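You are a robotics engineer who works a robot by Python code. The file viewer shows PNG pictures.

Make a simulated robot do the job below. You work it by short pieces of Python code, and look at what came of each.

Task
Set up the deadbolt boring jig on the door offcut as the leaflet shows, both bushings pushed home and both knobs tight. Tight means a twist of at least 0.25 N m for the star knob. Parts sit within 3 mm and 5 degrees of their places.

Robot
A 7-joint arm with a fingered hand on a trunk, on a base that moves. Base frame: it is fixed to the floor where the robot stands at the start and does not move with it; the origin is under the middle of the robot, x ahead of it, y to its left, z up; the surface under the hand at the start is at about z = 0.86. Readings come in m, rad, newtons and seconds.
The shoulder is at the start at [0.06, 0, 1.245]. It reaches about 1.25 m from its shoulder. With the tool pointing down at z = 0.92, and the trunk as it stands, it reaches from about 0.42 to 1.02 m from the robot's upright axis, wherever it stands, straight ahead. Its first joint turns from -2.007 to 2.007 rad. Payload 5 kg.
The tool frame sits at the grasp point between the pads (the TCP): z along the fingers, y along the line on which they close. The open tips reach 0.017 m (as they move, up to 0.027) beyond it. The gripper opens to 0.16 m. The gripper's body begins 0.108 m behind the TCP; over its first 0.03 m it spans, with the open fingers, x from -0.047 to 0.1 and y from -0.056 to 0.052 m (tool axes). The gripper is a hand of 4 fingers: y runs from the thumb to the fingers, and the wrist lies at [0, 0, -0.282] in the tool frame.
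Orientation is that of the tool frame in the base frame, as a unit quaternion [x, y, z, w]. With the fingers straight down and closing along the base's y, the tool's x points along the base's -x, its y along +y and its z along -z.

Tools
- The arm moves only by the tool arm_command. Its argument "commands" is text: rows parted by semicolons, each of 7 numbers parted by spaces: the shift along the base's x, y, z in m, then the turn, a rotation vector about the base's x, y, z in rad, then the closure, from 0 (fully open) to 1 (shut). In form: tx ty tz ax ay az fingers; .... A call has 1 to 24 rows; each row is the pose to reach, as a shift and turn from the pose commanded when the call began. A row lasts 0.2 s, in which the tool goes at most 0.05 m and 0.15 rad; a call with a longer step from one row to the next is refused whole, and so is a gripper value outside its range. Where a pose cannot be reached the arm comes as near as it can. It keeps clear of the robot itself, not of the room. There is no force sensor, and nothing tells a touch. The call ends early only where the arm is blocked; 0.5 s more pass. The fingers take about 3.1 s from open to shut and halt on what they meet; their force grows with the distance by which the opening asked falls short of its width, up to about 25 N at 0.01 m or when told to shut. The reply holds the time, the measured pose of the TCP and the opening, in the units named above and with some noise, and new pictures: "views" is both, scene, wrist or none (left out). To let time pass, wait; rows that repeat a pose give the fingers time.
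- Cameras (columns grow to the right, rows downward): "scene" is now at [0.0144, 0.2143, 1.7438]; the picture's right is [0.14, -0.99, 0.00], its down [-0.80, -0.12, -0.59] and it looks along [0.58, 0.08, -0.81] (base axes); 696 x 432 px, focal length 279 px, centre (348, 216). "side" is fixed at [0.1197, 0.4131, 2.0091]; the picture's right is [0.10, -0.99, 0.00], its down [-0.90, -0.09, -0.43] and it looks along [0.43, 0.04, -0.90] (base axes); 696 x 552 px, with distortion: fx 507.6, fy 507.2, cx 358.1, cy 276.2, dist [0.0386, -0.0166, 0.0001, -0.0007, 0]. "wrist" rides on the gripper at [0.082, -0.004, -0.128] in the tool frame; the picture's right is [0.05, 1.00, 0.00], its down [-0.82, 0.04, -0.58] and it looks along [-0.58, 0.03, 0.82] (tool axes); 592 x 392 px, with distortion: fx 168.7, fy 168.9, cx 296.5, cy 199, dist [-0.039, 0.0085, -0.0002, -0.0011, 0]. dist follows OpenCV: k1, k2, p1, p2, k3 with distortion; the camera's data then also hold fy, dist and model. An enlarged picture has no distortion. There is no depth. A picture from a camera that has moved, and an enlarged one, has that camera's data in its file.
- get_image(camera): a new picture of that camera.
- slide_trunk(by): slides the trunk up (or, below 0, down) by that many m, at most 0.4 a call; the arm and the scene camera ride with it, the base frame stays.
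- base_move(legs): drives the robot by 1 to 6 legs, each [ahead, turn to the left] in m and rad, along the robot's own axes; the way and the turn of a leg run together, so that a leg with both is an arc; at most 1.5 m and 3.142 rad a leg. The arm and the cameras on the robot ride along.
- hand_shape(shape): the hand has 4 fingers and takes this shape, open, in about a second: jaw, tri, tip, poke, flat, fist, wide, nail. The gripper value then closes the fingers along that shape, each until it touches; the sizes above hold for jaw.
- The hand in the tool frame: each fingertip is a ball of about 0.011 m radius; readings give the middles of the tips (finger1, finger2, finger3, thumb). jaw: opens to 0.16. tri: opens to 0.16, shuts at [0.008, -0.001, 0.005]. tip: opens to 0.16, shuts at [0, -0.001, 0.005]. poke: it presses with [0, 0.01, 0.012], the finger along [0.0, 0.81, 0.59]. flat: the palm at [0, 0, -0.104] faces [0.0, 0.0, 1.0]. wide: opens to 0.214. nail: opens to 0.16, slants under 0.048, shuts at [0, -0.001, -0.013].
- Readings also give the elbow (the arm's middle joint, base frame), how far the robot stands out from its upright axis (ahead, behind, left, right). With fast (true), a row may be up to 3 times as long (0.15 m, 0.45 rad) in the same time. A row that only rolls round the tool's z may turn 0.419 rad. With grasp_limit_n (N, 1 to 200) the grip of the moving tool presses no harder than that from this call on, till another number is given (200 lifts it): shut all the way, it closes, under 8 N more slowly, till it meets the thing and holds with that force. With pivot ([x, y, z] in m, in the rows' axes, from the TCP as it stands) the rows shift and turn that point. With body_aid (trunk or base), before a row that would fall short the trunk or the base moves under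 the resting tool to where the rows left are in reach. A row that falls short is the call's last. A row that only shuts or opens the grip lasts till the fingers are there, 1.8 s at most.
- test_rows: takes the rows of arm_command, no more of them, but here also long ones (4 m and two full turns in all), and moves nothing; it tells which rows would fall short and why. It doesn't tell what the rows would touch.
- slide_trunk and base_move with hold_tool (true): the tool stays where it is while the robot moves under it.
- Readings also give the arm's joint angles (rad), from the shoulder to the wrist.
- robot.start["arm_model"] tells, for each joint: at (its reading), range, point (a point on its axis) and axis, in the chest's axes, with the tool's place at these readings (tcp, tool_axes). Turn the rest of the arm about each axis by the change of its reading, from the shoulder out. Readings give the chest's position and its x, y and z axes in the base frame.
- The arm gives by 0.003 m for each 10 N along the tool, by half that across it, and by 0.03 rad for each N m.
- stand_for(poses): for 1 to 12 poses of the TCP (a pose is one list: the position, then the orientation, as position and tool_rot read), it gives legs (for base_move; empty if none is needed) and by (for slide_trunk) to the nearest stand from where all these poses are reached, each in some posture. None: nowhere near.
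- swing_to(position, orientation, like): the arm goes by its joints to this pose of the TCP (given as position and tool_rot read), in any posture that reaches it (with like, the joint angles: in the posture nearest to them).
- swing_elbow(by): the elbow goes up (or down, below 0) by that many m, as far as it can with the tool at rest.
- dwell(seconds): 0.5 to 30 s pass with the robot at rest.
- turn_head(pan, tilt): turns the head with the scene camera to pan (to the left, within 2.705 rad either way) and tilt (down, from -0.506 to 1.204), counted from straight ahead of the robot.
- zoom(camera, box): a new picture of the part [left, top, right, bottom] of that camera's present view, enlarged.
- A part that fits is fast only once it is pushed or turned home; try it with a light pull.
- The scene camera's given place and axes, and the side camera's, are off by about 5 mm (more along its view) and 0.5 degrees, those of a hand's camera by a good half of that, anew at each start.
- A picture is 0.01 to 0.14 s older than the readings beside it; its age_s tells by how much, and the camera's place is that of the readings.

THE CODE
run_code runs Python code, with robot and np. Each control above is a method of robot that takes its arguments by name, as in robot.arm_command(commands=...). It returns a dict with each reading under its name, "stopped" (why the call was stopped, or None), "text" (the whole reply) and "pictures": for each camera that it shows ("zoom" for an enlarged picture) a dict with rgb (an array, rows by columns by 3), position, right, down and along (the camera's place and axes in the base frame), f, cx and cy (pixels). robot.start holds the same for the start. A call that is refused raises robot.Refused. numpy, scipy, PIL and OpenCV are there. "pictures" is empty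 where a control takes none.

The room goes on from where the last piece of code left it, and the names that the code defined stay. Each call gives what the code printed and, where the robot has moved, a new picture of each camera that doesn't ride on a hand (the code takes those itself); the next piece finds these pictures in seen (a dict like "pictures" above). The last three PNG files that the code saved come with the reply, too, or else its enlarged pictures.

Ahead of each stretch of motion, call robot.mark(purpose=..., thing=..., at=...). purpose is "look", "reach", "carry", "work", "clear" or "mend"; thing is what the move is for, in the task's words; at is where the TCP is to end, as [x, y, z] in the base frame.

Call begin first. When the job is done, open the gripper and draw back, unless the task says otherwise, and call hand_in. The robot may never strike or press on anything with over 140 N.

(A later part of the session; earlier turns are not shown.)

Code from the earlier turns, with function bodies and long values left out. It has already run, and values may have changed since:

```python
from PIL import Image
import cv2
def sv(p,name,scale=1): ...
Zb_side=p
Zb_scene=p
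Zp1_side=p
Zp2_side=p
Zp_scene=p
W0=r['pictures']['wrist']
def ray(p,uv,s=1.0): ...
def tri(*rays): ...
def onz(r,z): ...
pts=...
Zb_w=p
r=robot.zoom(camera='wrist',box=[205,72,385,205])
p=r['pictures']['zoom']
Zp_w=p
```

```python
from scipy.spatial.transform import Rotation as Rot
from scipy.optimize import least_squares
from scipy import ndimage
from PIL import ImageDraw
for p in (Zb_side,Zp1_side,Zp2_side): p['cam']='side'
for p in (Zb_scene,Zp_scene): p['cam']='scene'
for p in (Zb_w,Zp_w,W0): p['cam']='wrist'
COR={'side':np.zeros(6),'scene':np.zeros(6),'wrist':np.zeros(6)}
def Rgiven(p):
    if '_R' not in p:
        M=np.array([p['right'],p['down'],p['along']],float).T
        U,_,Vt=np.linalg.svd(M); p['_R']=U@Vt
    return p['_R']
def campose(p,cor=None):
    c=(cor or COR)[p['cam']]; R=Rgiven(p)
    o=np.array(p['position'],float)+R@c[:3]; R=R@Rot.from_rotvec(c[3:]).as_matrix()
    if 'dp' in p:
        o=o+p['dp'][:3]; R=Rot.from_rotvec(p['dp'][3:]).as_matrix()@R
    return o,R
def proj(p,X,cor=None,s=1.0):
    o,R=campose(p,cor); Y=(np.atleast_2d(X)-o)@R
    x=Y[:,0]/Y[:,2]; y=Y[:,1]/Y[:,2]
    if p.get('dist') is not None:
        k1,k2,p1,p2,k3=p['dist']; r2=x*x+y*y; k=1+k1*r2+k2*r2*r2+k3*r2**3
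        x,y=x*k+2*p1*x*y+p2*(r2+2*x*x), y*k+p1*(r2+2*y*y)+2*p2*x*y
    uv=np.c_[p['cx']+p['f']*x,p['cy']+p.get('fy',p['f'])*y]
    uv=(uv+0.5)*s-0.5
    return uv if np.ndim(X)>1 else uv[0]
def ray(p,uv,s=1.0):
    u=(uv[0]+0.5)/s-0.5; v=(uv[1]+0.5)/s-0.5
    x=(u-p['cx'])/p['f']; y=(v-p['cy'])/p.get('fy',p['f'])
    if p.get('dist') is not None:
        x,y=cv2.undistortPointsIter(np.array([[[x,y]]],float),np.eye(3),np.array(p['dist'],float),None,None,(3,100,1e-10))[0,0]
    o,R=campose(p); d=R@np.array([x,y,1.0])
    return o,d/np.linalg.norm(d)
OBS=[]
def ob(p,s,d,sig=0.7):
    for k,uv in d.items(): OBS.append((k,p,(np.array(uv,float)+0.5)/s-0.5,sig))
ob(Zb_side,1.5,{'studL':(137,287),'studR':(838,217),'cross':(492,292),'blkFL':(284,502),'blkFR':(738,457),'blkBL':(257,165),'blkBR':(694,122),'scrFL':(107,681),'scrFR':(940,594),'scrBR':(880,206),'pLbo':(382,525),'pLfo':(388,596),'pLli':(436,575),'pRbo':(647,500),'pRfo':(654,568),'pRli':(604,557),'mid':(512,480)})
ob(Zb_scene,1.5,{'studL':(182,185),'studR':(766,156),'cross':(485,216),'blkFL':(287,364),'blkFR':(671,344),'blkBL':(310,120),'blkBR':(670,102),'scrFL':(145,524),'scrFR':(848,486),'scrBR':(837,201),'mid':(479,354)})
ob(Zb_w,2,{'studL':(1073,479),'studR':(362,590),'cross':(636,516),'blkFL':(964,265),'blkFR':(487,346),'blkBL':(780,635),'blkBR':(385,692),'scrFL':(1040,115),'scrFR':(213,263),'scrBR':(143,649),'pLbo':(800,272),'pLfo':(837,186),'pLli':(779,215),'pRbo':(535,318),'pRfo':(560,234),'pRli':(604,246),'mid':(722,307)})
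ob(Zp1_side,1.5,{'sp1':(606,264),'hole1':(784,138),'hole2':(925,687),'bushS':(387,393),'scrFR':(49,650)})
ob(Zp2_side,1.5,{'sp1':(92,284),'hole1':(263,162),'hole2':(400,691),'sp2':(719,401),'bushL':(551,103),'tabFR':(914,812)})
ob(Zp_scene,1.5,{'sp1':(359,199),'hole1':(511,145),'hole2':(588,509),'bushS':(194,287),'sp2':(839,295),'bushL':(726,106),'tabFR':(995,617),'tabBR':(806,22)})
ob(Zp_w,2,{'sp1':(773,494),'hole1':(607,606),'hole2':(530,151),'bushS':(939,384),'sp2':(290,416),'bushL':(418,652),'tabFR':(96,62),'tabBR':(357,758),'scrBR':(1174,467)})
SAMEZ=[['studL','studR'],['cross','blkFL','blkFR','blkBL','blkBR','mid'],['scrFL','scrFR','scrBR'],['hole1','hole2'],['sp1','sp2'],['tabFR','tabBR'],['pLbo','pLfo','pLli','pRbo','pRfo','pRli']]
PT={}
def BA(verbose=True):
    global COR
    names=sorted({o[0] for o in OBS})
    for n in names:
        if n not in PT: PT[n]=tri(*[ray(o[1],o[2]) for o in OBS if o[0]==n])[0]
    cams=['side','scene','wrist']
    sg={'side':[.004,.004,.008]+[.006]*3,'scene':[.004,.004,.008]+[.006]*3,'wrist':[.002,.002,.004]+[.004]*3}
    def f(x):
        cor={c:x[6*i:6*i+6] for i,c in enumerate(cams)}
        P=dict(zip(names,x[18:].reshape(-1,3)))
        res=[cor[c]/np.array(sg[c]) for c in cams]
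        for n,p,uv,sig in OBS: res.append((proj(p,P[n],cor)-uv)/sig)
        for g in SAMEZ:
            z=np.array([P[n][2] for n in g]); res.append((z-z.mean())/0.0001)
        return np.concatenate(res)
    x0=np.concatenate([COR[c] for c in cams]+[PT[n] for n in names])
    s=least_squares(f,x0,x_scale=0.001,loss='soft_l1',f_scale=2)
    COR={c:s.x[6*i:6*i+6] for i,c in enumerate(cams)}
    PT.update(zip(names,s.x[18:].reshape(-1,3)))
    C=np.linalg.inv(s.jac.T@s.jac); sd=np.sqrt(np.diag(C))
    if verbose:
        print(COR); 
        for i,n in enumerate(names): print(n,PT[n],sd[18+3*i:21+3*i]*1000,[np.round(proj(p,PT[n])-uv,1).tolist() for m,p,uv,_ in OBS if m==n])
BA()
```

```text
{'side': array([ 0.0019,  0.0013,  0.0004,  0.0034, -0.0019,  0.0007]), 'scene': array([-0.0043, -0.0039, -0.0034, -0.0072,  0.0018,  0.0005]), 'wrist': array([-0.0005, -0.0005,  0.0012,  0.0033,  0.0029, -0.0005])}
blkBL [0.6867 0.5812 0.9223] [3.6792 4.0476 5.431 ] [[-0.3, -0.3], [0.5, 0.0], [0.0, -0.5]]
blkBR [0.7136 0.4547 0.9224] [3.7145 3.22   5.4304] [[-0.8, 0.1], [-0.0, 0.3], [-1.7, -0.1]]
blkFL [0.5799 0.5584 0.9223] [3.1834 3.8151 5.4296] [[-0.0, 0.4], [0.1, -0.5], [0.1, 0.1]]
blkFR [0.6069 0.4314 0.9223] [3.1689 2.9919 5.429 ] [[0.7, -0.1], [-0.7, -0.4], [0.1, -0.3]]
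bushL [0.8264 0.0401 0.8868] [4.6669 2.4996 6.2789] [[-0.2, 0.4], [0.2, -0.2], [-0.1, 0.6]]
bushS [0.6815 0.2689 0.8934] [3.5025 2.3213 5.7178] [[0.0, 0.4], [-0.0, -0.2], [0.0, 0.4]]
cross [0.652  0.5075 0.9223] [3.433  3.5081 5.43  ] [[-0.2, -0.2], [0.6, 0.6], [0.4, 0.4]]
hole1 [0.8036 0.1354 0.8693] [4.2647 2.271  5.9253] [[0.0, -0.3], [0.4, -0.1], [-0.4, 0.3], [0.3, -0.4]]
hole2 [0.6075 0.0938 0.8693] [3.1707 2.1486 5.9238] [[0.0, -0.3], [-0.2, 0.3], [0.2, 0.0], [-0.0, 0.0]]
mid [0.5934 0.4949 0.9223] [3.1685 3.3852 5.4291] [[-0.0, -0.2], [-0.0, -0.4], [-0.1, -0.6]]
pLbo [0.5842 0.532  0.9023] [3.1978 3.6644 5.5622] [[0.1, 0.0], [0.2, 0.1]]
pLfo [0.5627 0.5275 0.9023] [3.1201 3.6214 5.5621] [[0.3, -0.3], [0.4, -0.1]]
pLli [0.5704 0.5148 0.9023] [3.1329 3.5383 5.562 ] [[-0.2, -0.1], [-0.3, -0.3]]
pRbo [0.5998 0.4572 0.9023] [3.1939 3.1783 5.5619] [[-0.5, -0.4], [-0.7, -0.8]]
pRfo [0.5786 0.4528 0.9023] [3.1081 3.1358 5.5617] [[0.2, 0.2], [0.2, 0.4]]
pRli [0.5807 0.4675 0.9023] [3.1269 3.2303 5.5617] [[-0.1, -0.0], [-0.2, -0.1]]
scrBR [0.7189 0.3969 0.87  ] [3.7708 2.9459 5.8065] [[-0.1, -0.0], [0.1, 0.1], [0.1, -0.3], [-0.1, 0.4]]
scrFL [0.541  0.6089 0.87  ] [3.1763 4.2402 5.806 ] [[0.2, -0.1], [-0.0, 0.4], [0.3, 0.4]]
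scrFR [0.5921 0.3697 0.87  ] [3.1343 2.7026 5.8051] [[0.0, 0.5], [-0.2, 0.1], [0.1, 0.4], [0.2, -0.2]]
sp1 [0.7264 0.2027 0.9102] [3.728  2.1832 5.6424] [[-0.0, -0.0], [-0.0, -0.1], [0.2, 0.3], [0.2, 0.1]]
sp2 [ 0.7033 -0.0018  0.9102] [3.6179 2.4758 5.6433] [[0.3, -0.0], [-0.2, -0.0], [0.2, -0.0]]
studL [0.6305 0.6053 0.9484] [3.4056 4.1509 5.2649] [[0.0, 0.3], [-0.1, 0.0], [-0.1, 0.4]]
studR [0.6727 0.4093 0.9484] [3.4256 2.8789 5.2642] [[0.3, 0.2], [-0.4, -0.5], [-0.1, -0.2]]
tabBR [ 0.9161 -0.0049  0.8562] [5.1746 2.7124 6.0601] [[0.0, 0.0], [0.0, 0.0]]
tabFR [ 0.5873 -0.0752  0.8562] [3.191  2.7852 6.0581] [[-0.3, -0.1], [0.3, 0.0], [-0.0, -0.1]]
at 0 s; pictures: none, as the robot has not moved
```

```python
def zoom(cam,box):
    p=robot.zoom(camera=cam,box=[int(round(b)) for b in box])['pictures']['zoom']; p['cam']=cam; return p
def img(cam):
    p=robot.get_image(camera=cam)['pictures'][cam]; p['cam']=cam; return p
def zoomat(cam,X,k=6.0,base=None):
    b=base or img(cam); H,W=b['rgb'].shape[:2]
    uv=proj(b,X); w=W/k/2; h=H/k/2
    u=np.clip(uv[0],w,W-w); v=np.clip(uv[1],h,H-h)
    return zoom(cam,[u-w,v-h,u+w,v+h])
def basis(n):
    n=np.array(n,float);n/=np.linalg.norm(n); a=np.cross(n,[0,1,0] if abs(n[1])<0.9 else [1,0,0]); a/=np.linalg.norm(a); return a,np.cross(n,a)
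def circ(c,r,n=(0,0,1),N=72):
    a,b=basis(n); t=np.linspace(0,2*np.pi,N+1); return np.array(c)+r*(np.outer(np.cos(t),a)+np.outer(np.sin(t),b))
def view(p,name,curves=(),pts=(),at=None,half=None,s=2,gain=1.0,gamma=1.0):
    rgb=p['rgb']; H,W=rgb.shape[:2]
    x0,y0,x1,y1=0,0,W,H
    if at is not None:
        c=proj(p,at) if len(at)==3 else np.array(at); 
        hw,hh=(half,half) if np.isscalar(half) else half
        x0=int(max(0,c[0]-hw));y0=int(max(0,c[1]-hh));x1=int(min(W,c[0]+hw));y1=int(min(H,c[1]+hh))
    a=np.clip(255*((rgb[y0:y1,x0:x1]/255.)**gamma)*gain,0,255).astype(np.uint8)
    im=Image.fromarray(a).resize((int((x1-x0)*s),int((y1-y0)*s)),Image.BICUBIC); d=ImageDraw.Draw(im)
    cols=[(0,255,0),(0,255,255),(255,255,0),(255,0,255),(255,128,0),(255,255,255)]
    for i,cv in enumerate(curves):
        uv=(proj(p,np.array(cv))-[x0,y0]+0.5)*s-0.5; d.line([tuple(q) for q in uv],fill=cols[i%6],width=1)
    for i,X in enumerate(pts):
        q=((proj(p,np.array(X)) if len(X)==3 else np.array(X))-[x0,y0]+0.5)*s-0.5; d.line([q[0]-4,q[1],q[0]+4,q[1]],fill=(255,0,0)); d.line([q[0],q[1]-4,q[0],q[1]+4],fill=(255,0,0))
    if name: im.save(name)
    p['_v']=(x0,y0,s)
    return im
def px(p,uv):
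    x0,y0,s=p['_v']; return (np.array(uv,float)+0.5)/s-0.5+[x0,y0]
def mosaic(ims,name,cols=3):
    w=max(i.width for i in ims);h=max(i.height for i in ims); rows=(len(ims)+cols-1)//cols
    M=Image.new('RGB',(w*min(cols,len(ims)),h*rows))
    for k,i in enumerate(ims): M.paste(i,((k%cols)*w,(k//cols)*h))
    M.save(name)
def edges(p,C,rng=3.0,minq=4.0):
    # C: 3D polyline samples; returns found edge px, normals, strength
    uv=proj(p,C); t=np.gradient(uv,axis=0); t/=np.linalg.norm(t,axis=1)[:,None]+1e-12; n=np.c_[-t[:,1],t[:,0]]
    if '_g' not in p: p['_g']=[ndimage.gaussian_filter(p['rgb'][...,c].astype(float),0.7) for c in range(3)]
    s=np.arange(-rng-0.5,rng+0.51,0.25)
    Q=uv[:,None,:]+s[None,:,None]*n[:,None,:]
    G=0
    for ch in p['_g']:
        I=sum(ndimage.map_coordinates(ch,[Q[...,1]+k*t[:,None,1],Q[...,0]+k*t[:,None,0]],order=1,mode='nearest') for k in(-1,0,1))/3
        G=G+(I[:,4:]-I[:,:-4])**2
    G=np.sqrt(G/3); sm=s[2:-2]; k=G.argmax(1); q=G.max(1)
    H,W=p['rgb'].shape[:2]
    ok=(q>minq)&(k>0)&(k<len(sm)-1)&(uv[:,0]>2)&(uv[:,0]<W-3)&(uv[:,1]>2)&(uv[:,1]<H-3)
    off=np.zeros(len(uv))
    for i in np.where(ok)[0]:
        w=np.clip(G[i]-0.7*q[i],0,None); 
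        lo=k[i]
        while lo>0 and w[lo-1]>0: lo-=1
        hi=k[i]
        while hi<len(sm)-1 and w[hi+1]>0: hi+=1
        off[i]=(w[lo:hi+1]*sm[lo:hi+1]).sum()/w[lo:hi+1].sum()
    return uv+off[:,None]*n,n,ok
def fit(model,x0,pics,rngs=(5,3,2,1.5),prior=None,minq=4.0,verbose=True):
    # model(x,p)-> list of 3D polylines
    x=np.array(x0,float); xi=x.copy()
    for rg in rngs:
        E=[[edges(p,C,rg,minq) for C in model(x,p)] for p in pics]
        def f(x):
            r=[]
            for p,e in zip(pics,E):
                for C,(q,n,ok) in zip(model(x,p),e): r.append(((proj(p,C)-q)*n).sum(1)[ok])
            if prior is not None: r.append((x-xi)/np.array(prior))
            return np.concatenate(r)
        s=least_squares(f,x,x_scale=0.001,loss='cauchy',f_scale=0.6); x=s.x
    if verbose: print('fit',x,'n',len(s.fun),'med',round(float(np.median(abs(s.fun))),2))
    return x
ims=[]
for nm,radii,pics in [('sp1',(0.012,0.005),[Zp1_side,Zp_scene,Zp_w]),('sp2',(0.012,0.005),[Zp2_side,Zp_scene,Zp_w]),('bushS',(0.019,0.0125),[Zp1_side,Zp_scene,Zp_w]),('bushL',(0.028,0.02),[Zp2_side,Zp_scene,Zp_w])]:
    m=lambda x,p:[circ(x[:3],x[3]),circ(x[:3],x[4])]
    x=fit(m,list(PT[nm])+list(radii),pics)
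    for p in pics: ims.append(view(p,None,m(x,p),at=x[:3],half=65,s=2.5,gain=1.4))
mosaic(ims,'a.png',3)
x=fit(lambda x,p:[circ(x[:3],x[3])],list(PT['hole2'])+[0.005],[Zp1_side,Zp2_side,Zp_scene,Zp_w])
x=fit(lambda x,p:[circ(x[:3],x[3])],list(PT['hole1'])+[0.005],[Zp1_side,Zp2_side,Zp_scene,Zp_w])
x=fit(lambda x,p:[circ(x[:3],x[3])],list((PT['hole1']+PT['hole2'])/2)+[0.024],[Zp1_side,Zp2_side,Zp_scene,Zp_w]); print((PT['hole1']+PT['hole2'])/2)
```

```text
fit [0.726  0.2027 0.9108 0.0119 0.0045] n 437 med 0.2
fit [ 0.7031 -0.0018  0.9103  0.012   0.0045] n 438 med 0.21
fit [0.682  0.2689 0.8923 0.0187 0.0119] n 407 med 0.26
fit [0.8279 0.0394 0.8847 0.0281 0.0199] n 420 med 0.31
fit [0.6074 0.0937 0.8691 0.0047] n 292 med 0.15
fit [0.8032 0.1356 0.87   0.0047] n 292 med 0.25
fit [0.7054 0.1146 0.8693 0.0243] n 292 med 0.23
[0.7055 0.1146 0.8693]
at 0 s; pictures: a.png
```

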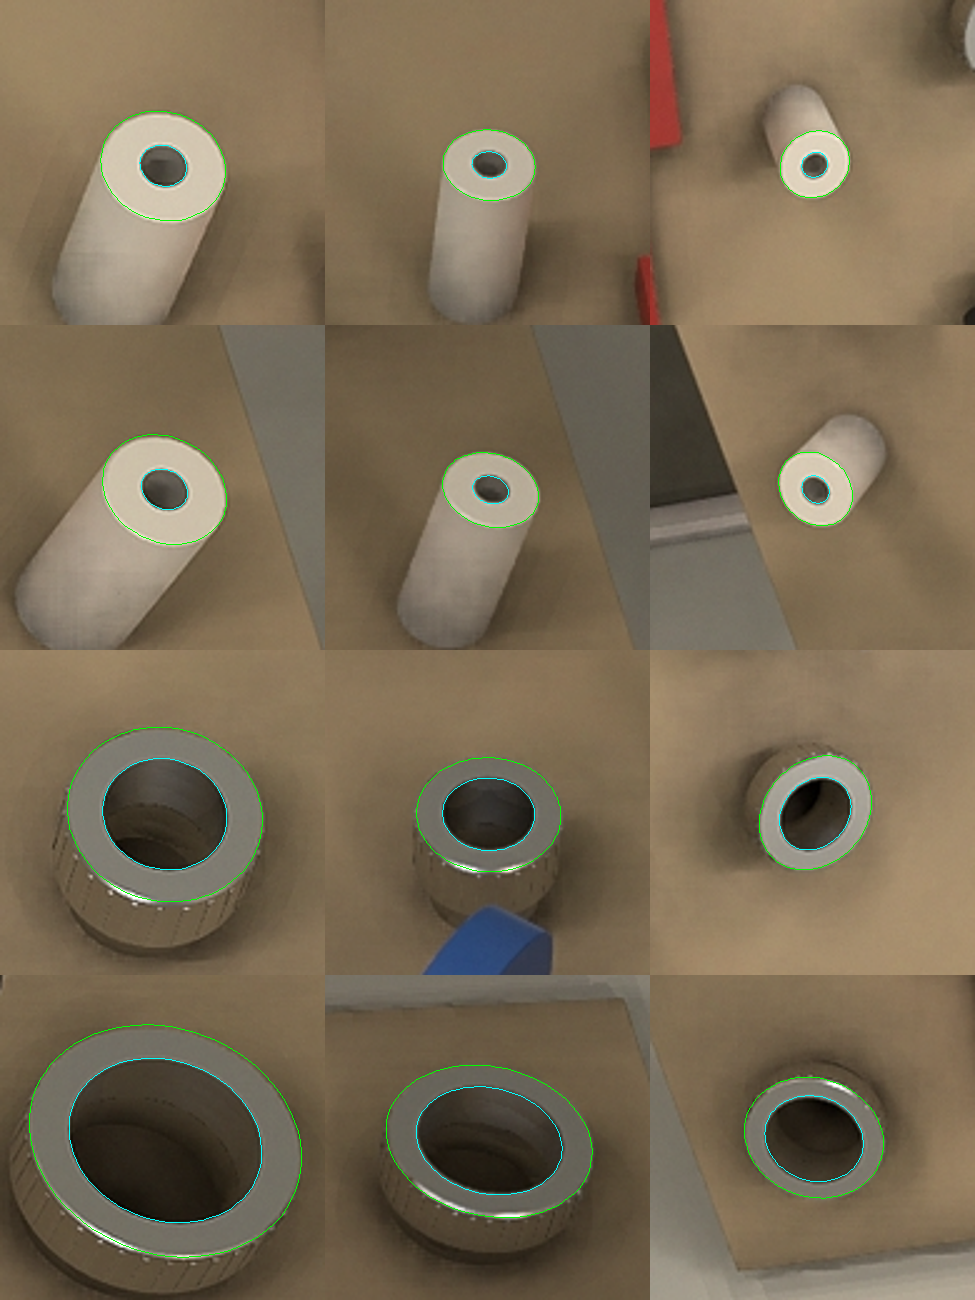

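```python
S0=img('side'); C0=img('scene'); W0['cam']='wrist'
Xb=np.array([0.61,0.28,0.89])
Gs=zoomat('side',Xb,6,S0); Gc=zoomat('scene',Xb,8,C0); Gw=zoomat('wrist',Xb,6,W0)
view(Gs,'a.png',at=Xb,half=140,s=3.5,gain=1.5); print(Gs['_v'])
view(Gc,'b.png',at=Xb,half=140,s=3.5,gain=1.7); print(Gc['_v'])
view(Gw,'c.png',at=Xb,half=150,s=3.3,gain=1.5); print(Gw['_v'])
```

```text
(210, 131, 3.5)
(206, 75, 3.5)
(139, 49, 3.3)
at 0 s; pictures: a.png, b.png, c.png
```

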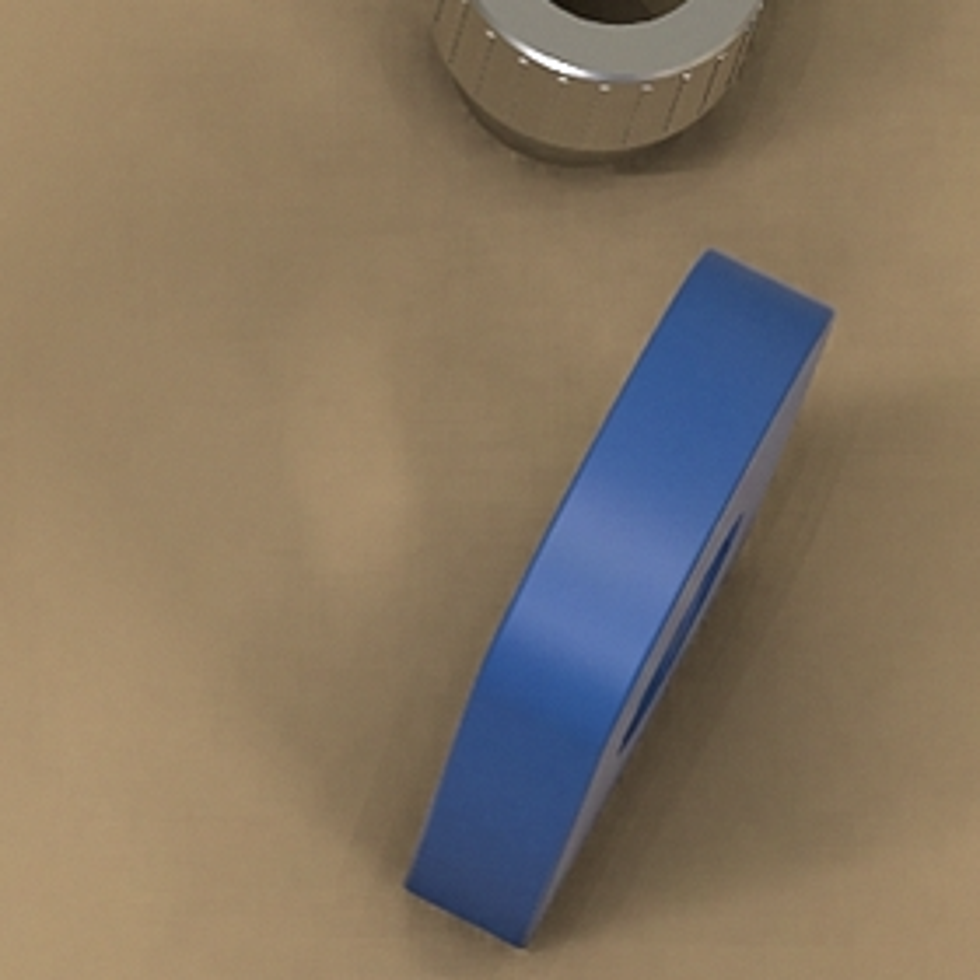

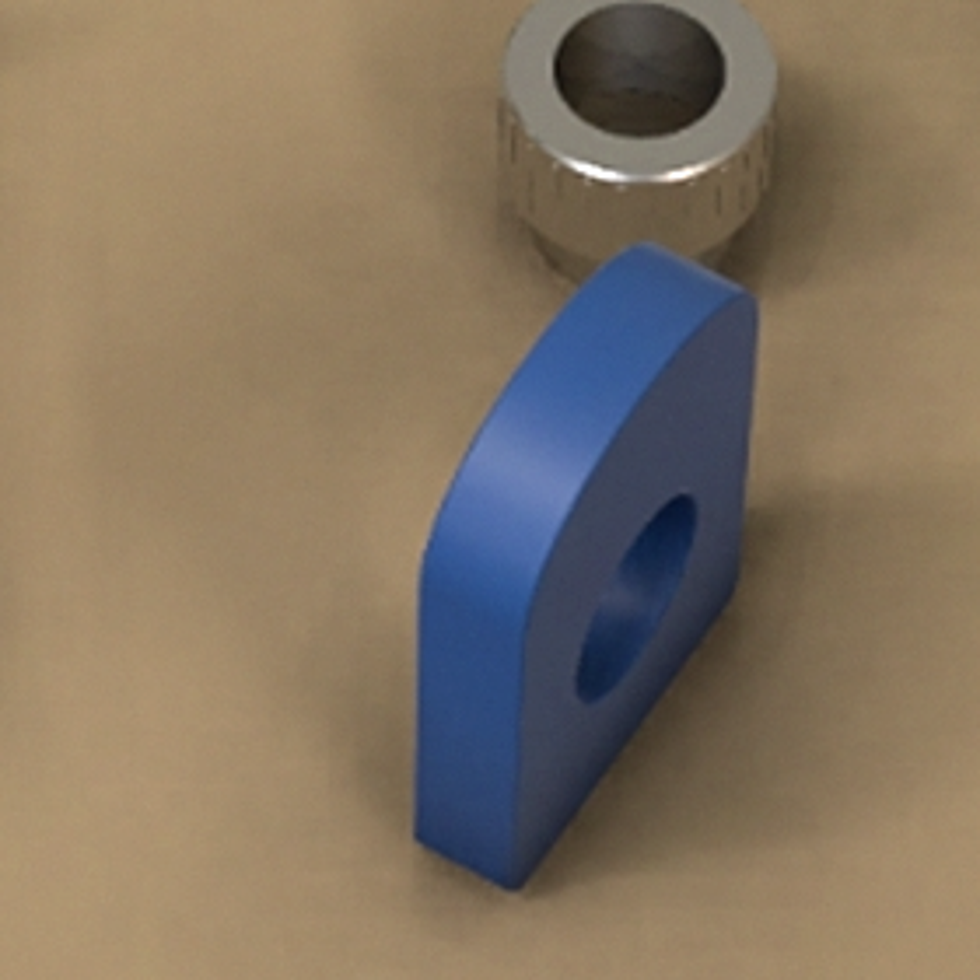

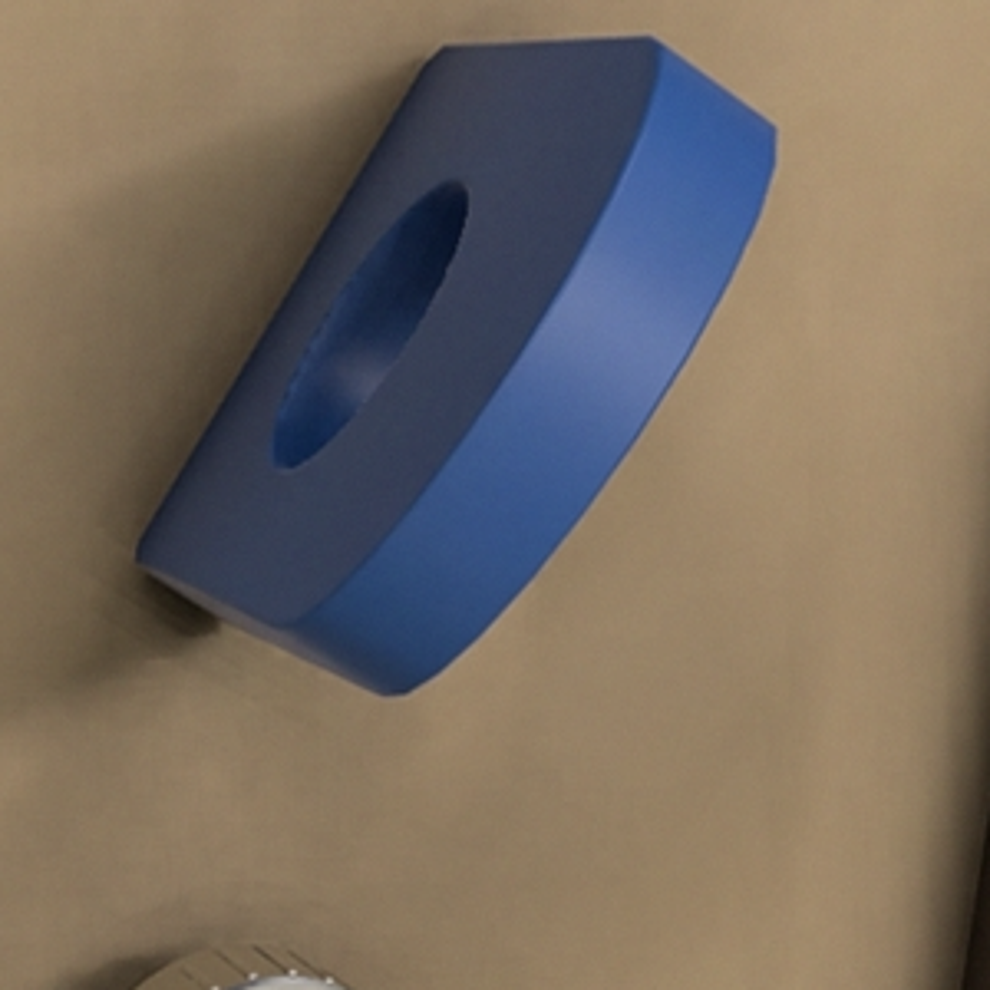

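```python
ZT=0.8562
a=onz(ray(Gs,px(Gs,(405,886))),ZT); b=onz(ray(Gs,px(Gs,(526,949))),ZT); c=onz(ray(Gw,px(Gw,(135,558))),ZT); d=onz(ray(Gw,px(Gw,(440,48))),ZT)
print(a,b,c,d,np.linalg.norm(a-b),np.linalg.norm(c-d),np.degrees(np.arctan2(*(c-d)[1::-1])))
def seg(a,b,N=20): return np.linspace(np.array(a,float),np.array(b,float),N)
def guide_curves(w,t,h1,h2,r,hc):
    # local: x along width, y thickness, z up
    th=np.linspace(0,np.pi,50); out={}
    for nm,y in (('-',-t/2),('+',t/2)):
        out['arc'+nm]=np.c_[w/2*np.cos(th),y+0*th,h1+h2*np.sin(th)]
        out['e0'+nm]=seg([-w/2,y,0.004],[-w/2,y,h1]); out['e1'+nm]=seg([w/2,y,0.004],[w/2,y,h1])
        out['bot'+nm]=seg([-w/2+.003,y,0],[w/2-.003,y,0]); out['hole'+nm]=circ([0,y,hc],r,(0,1,0))
    return out
def gm(x,p):
    G=guide_curves(*x[3:9]); R=Rot.from_euler('z',x[2]).as_matrix()
    keys={'side':['arc-','arc+','e0+','e0-','hole-'],'scene':['arc-','arc+','e0+','e0-','e1-','hole-','bot-'],'wrist':['arc-','arc+','e0-','hole-','bot-']}[p['cam']]
    return [G[k]@R.T+[x[0],x[1],ZT] for k in keys]
ctr=(c+d)/2+(a-b)/2
x0=[ctr[0],ctr[1],np.arctan2(*(c-d)[1::-1]),0.064,0.014,0.05,0.022,0.0145,0.033]
xg=fit(gm,x0,[Gs,Gc,Gw],rngs=(10,8,5,3,2),minq=2)
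mosaic([view(p,None,gm(xg,p),at=Xb,half=130,s=2,gain=1.5) for p in (Gs,Gc,Gw)],'a.png')
def J(X): # jig coords
    d=np.array(X)-JO; return np.array([d@JU,d@JV,X[2]])
JO=(PT['studL']+PT['studR'])/2; JO[2]=0; JV=PT['studL']-PT['studR']; JV[2]=0; JV/=np.linalg.norm(JV); JU=np.cross(JV,[0,0,1])
print(JO,JU,np.degrees(np.arctan2(JU[1],JU[0])))
for k in sorted(PT): print(k,J(PT[k]))
print('stud base',J(tri(ray(Zb_side,(828,336),1.5),ray(Zb_scene,(780,291),1.5),ray(Zb_w,(228,531),2))[0]))
print('knob1',tri(ray(Zp1_side,(306,88),1.5),ray(Zp_scene,(161,92),1.5),ray(Zp_w,(934,623),2)))
print('knob2',tri(ray(Zp2_side,(709,616),1.5),ray(Zp_scene,(831,456),1.5),ray(Zp_w,(281,224),2)))
```

```text
[0.5744 0.2844 0.8562] [0.5681 0.2702 0.8562] [0.6215 0.2481 0.8562] [0.567  0.2721 0.8562] 0.015583746389878252 0.0594999727086675 -23.774773675932607
fit [ 0.5971  0.2659 -0.4177  0.0595  0.0155  0.0652  0.0205  0.0154  0.0365] n 647 med 0.3
[0.6516 0.5073 0.    ] [ 0.9776  0.2103 -0.    ] 12.140173629870798
blkBL [0.0498 0.0649 0.9223]
blkBR [ 0.0496 -0.0645  0.9224]
blkFL [-0.0594  0.065   0.9223]
blkFR [-0.0597 -0.0648  0.9223]
bushL [ 0.0726 -0.4936  0.8868]
bushS [-0.0209 -0.2394  0.8934]
cross [0.0004 0.0001 0.9223]
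hole1 [ 0.0704 -0.3956  0.8693]
hole2 [-0.1301 -0.395   0.8693]
mid [-0.0596  0.0001  0.9223]
pLbo [-0.0607  0.0383  0.9023]
pLfo [-0.0827  0.0384  0.9023]
pLli [-0.0778  0.0244  0.9023]
pRbo [-0.0612 -0.0381  0.9023]
pRfo [-0.0828 -0.038   0.9023]
pRli [-0.0777 -0.024   0.9023]
scrBR [ 0.0425 -0.1221  0.87  ]
scrFL [-0.0868  0.1226  0.87  ]
scrFR [-0.0871 -0.1221  0.87  ]
sp1 [ 0.009  -0.3136  0.9102]
sp2 [-0.0566 -0.5087  0.9102]
studL [0.     0.1002 0.9484]
studR [ 0.     -0.1002  0.9484]
tabBR [ 0.1508 -0.5564  0.8562]
tabFR [-0.1853 -0.556   0.8562]
stud base [ 0.0004 -0.1001  0.8712]
knob1 (array([0.797 , 0.2981, 0.8863]), [0.000512081237916261, 0.0005831437886781593, 0.0003057296686785295])
knob2 (array([ 0.6358, -0.0021,  0.8878]), [0.000465687233285835, 0.00016706538254105196, 0.0003037252159428203])
at 0 s; pictures: a.png
```

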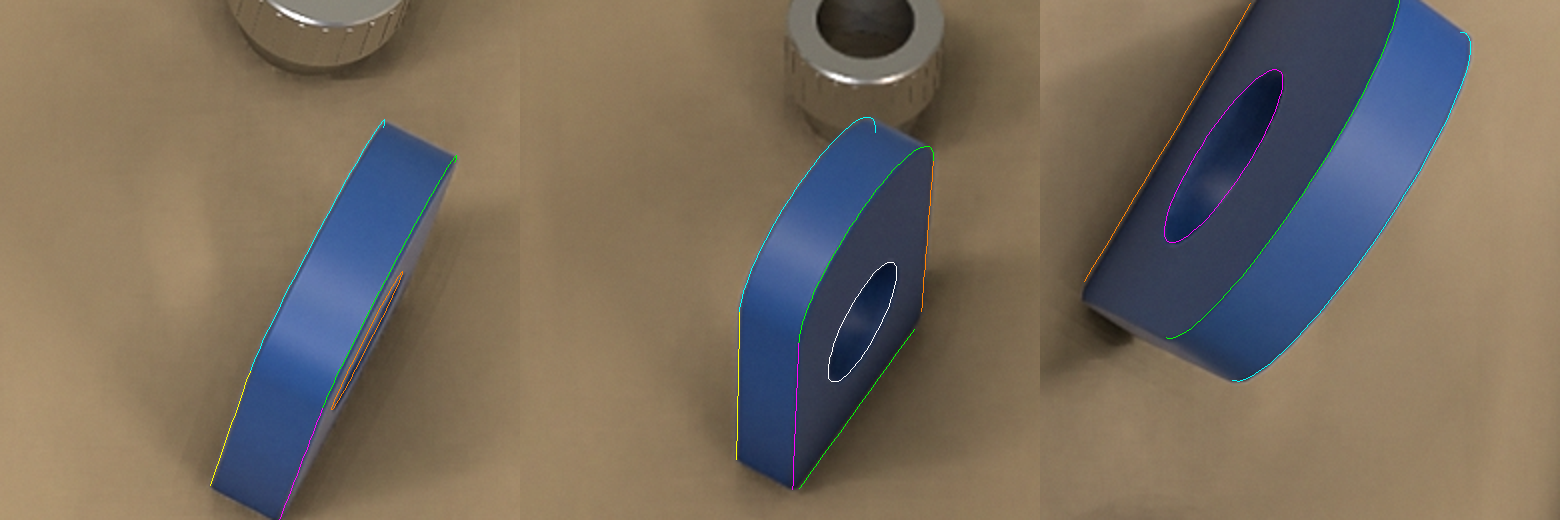

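```python
Ls=zoom('side',[200,180,380,322]); Lc=zoom('scene',[195,130,355,230]); Lw=zoom('wrist',[470,65,592,175])
sv(Ls,'a.png',1.5); sv(Lc,'b.png',1.5); sv(Lw,'c.png',1.5)
Ws=zoom('side',[50,115,166,207]); Wc=zoom('scene',[90,85,206,157])
```

```text
at 0 s; pictures: a.png, b.png, c.png
```

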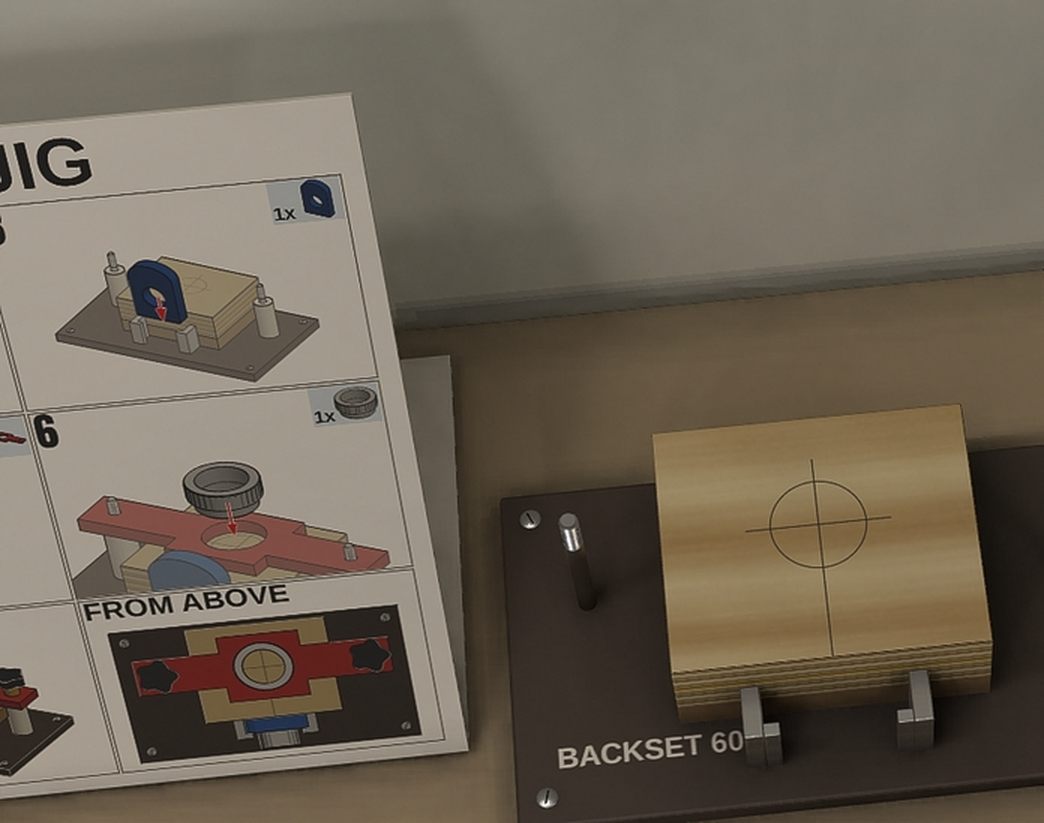

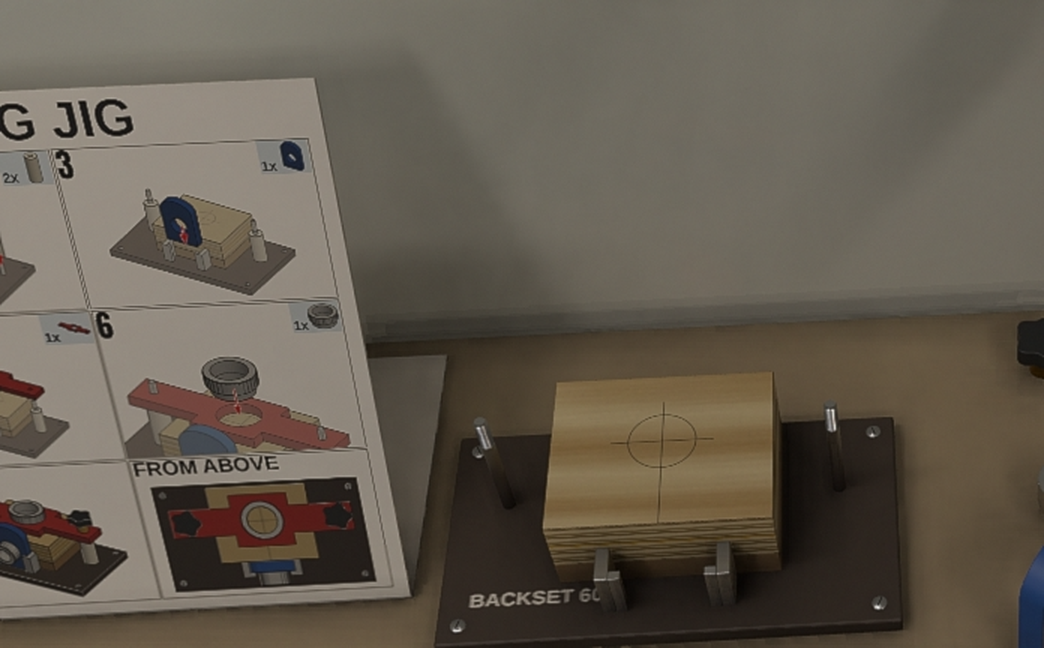

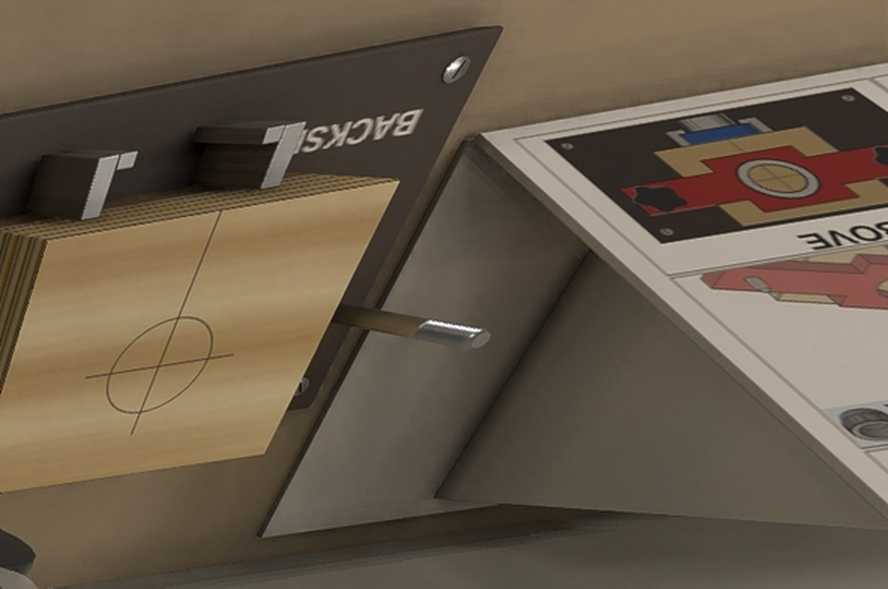

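```python
sv(Ws,'a.png',1); sv(Wc,'b.png',1)
Hc=zoom('scene',[330,20,530,170]); sv(Hc,'c.png',1.6)
```

```text
at 0 s; pictures: a.png, b.png, c.png
```

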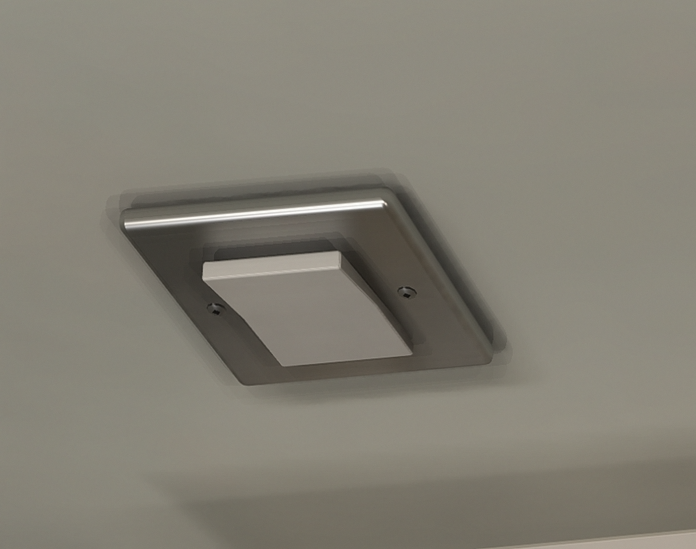

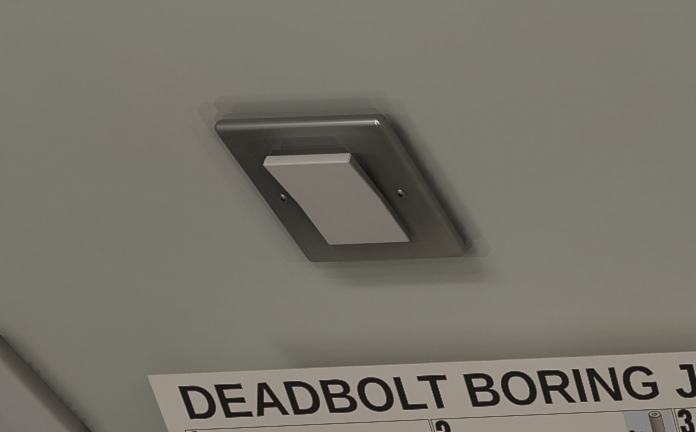

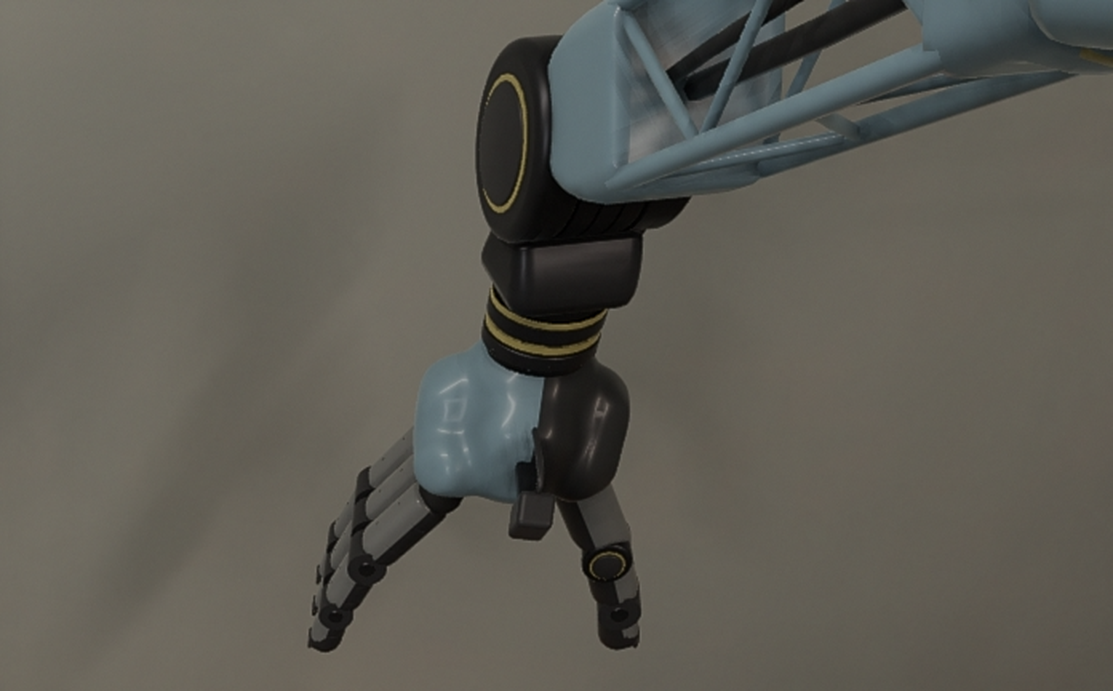

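```python
for nm,a,b in [('leaf top R',(351,94),(314,78)),('leaf bot R',(468,751),(410,596)),('foot back R',(450,356),(446,355))]:
    X,e=tri(ray(Ls,a,1.5),ray(Lc,b,1.5)); print(nm,X,J(X),e)
for a,b in [((406,292),(401,192)),((215,309),(283,198))]:
    X,e=tri(ray(Ws,a),ray(Wc,b)); print('switch screw',X,J(X),e)
# table back edge near the jig
for a in [(400,331),(1040,270)]: print('table back',J(onz(ray(Ls,a,1.5),ZT)))
print(J(onz(ray(S0,(82,385)),ZT)))
# wrist joint disc
Hs=zoom('side',[480,70,696,240]); sv(Hs,'a.png',1.5)
```

```text
leaf top R [0.7083 0.6776 1.124 ] [0.0912 0.1545 1.124 ] [0.0002534028095172283, 0.00025340280951724925]
leaf bot R [0.5607 0.6462 0.8641] [-0.0597  0.1549  0.8641] [0.00010261786618969814, 0.00010261786618966297]
foot back R [0.7483 0.6863 0.8625] [0.1321 0.1546 0.8625] [8.766751392869182e-06, 8.766751392873403e-06]
switch screw [0.7089 0.9491 1.193 ] [0.1489 0.4198 1.193 ] [0.00021787275792100724, 0.00021787275792064557]
switch screw [0.6966 1.0113 1.1916] [0.1499 0.4832 1.1916] [1.2270851766147373e-05, 1.2270851766063335e-05]
table back [0.1514 0.1772 0.8562]
table back [ 0.1508 -0.1141  0.8562]
[-0.1897  0.6093  0.8562]
at 0 s; pictures: a.png
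```

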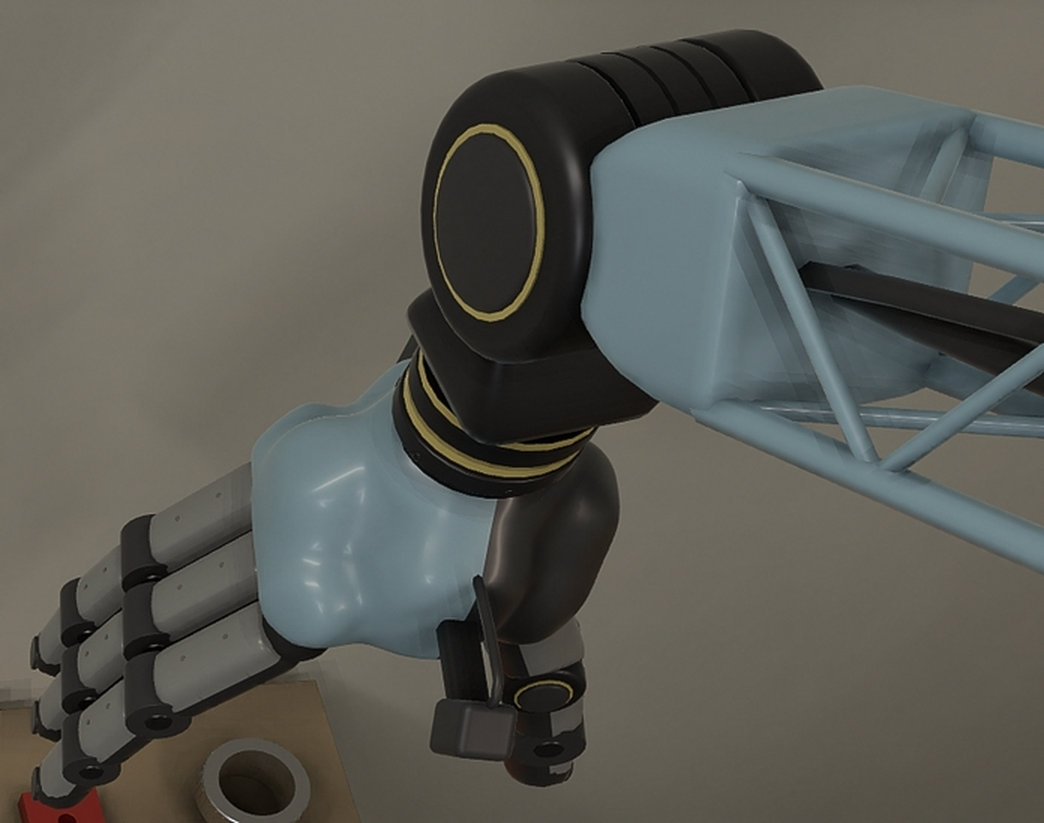

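```python
LOG=[]
def show(r):
    print({k:r[k] for k in ('t','stopped','position','tool_rot','opening','joint angles') if k in r}); print('tips',r.get('fingertips'),'chest',r.get('chest position'))
robot.mark(purpose='reach',thing='spacer',at=[0.726,0.203,0.90])
r=robot.hand_shape(shape='tri'); show(r); LAST=r
Hs=zoom('side',[460,110,640,260]); sv(Hs,'a.png',1.3)
Hc=zoom('scene',[340,80,480,175]); sv(Hc,'b.png',1.3)
W1=img('wrist'); sv(W1,'c.png',1.7); print(W1['position'],W1['along'],W1['right'])
```

```text
{'t': 0.9, 'stopped': None, 'position': [0.6599, 0.1252, 1.1903], 'tool_rot': [0.0, 1.0, 0.001, 0.0], 'opening': 0.16, 'joint angles': [0.079, 0.361, 0.349, 1.834, -0.145, 0.972, -1.239]}
tips [[0.0302, 0.0899, 0.0068], [-0.0001, 0.0901, 0.0067], [-0.0303, 0.1182, -0.0087], [-0.0005, -0.0932, 0.0041]] chest [0.0007, -0.0002, 1.2453]
[0.5794 0.1191 1.3188] [ 0.5773  0.0292 -0.8159] [-0.049   0.9988  0.0011]
at 1 s; pictures: scene, side, a.png, b.png, c.png
```

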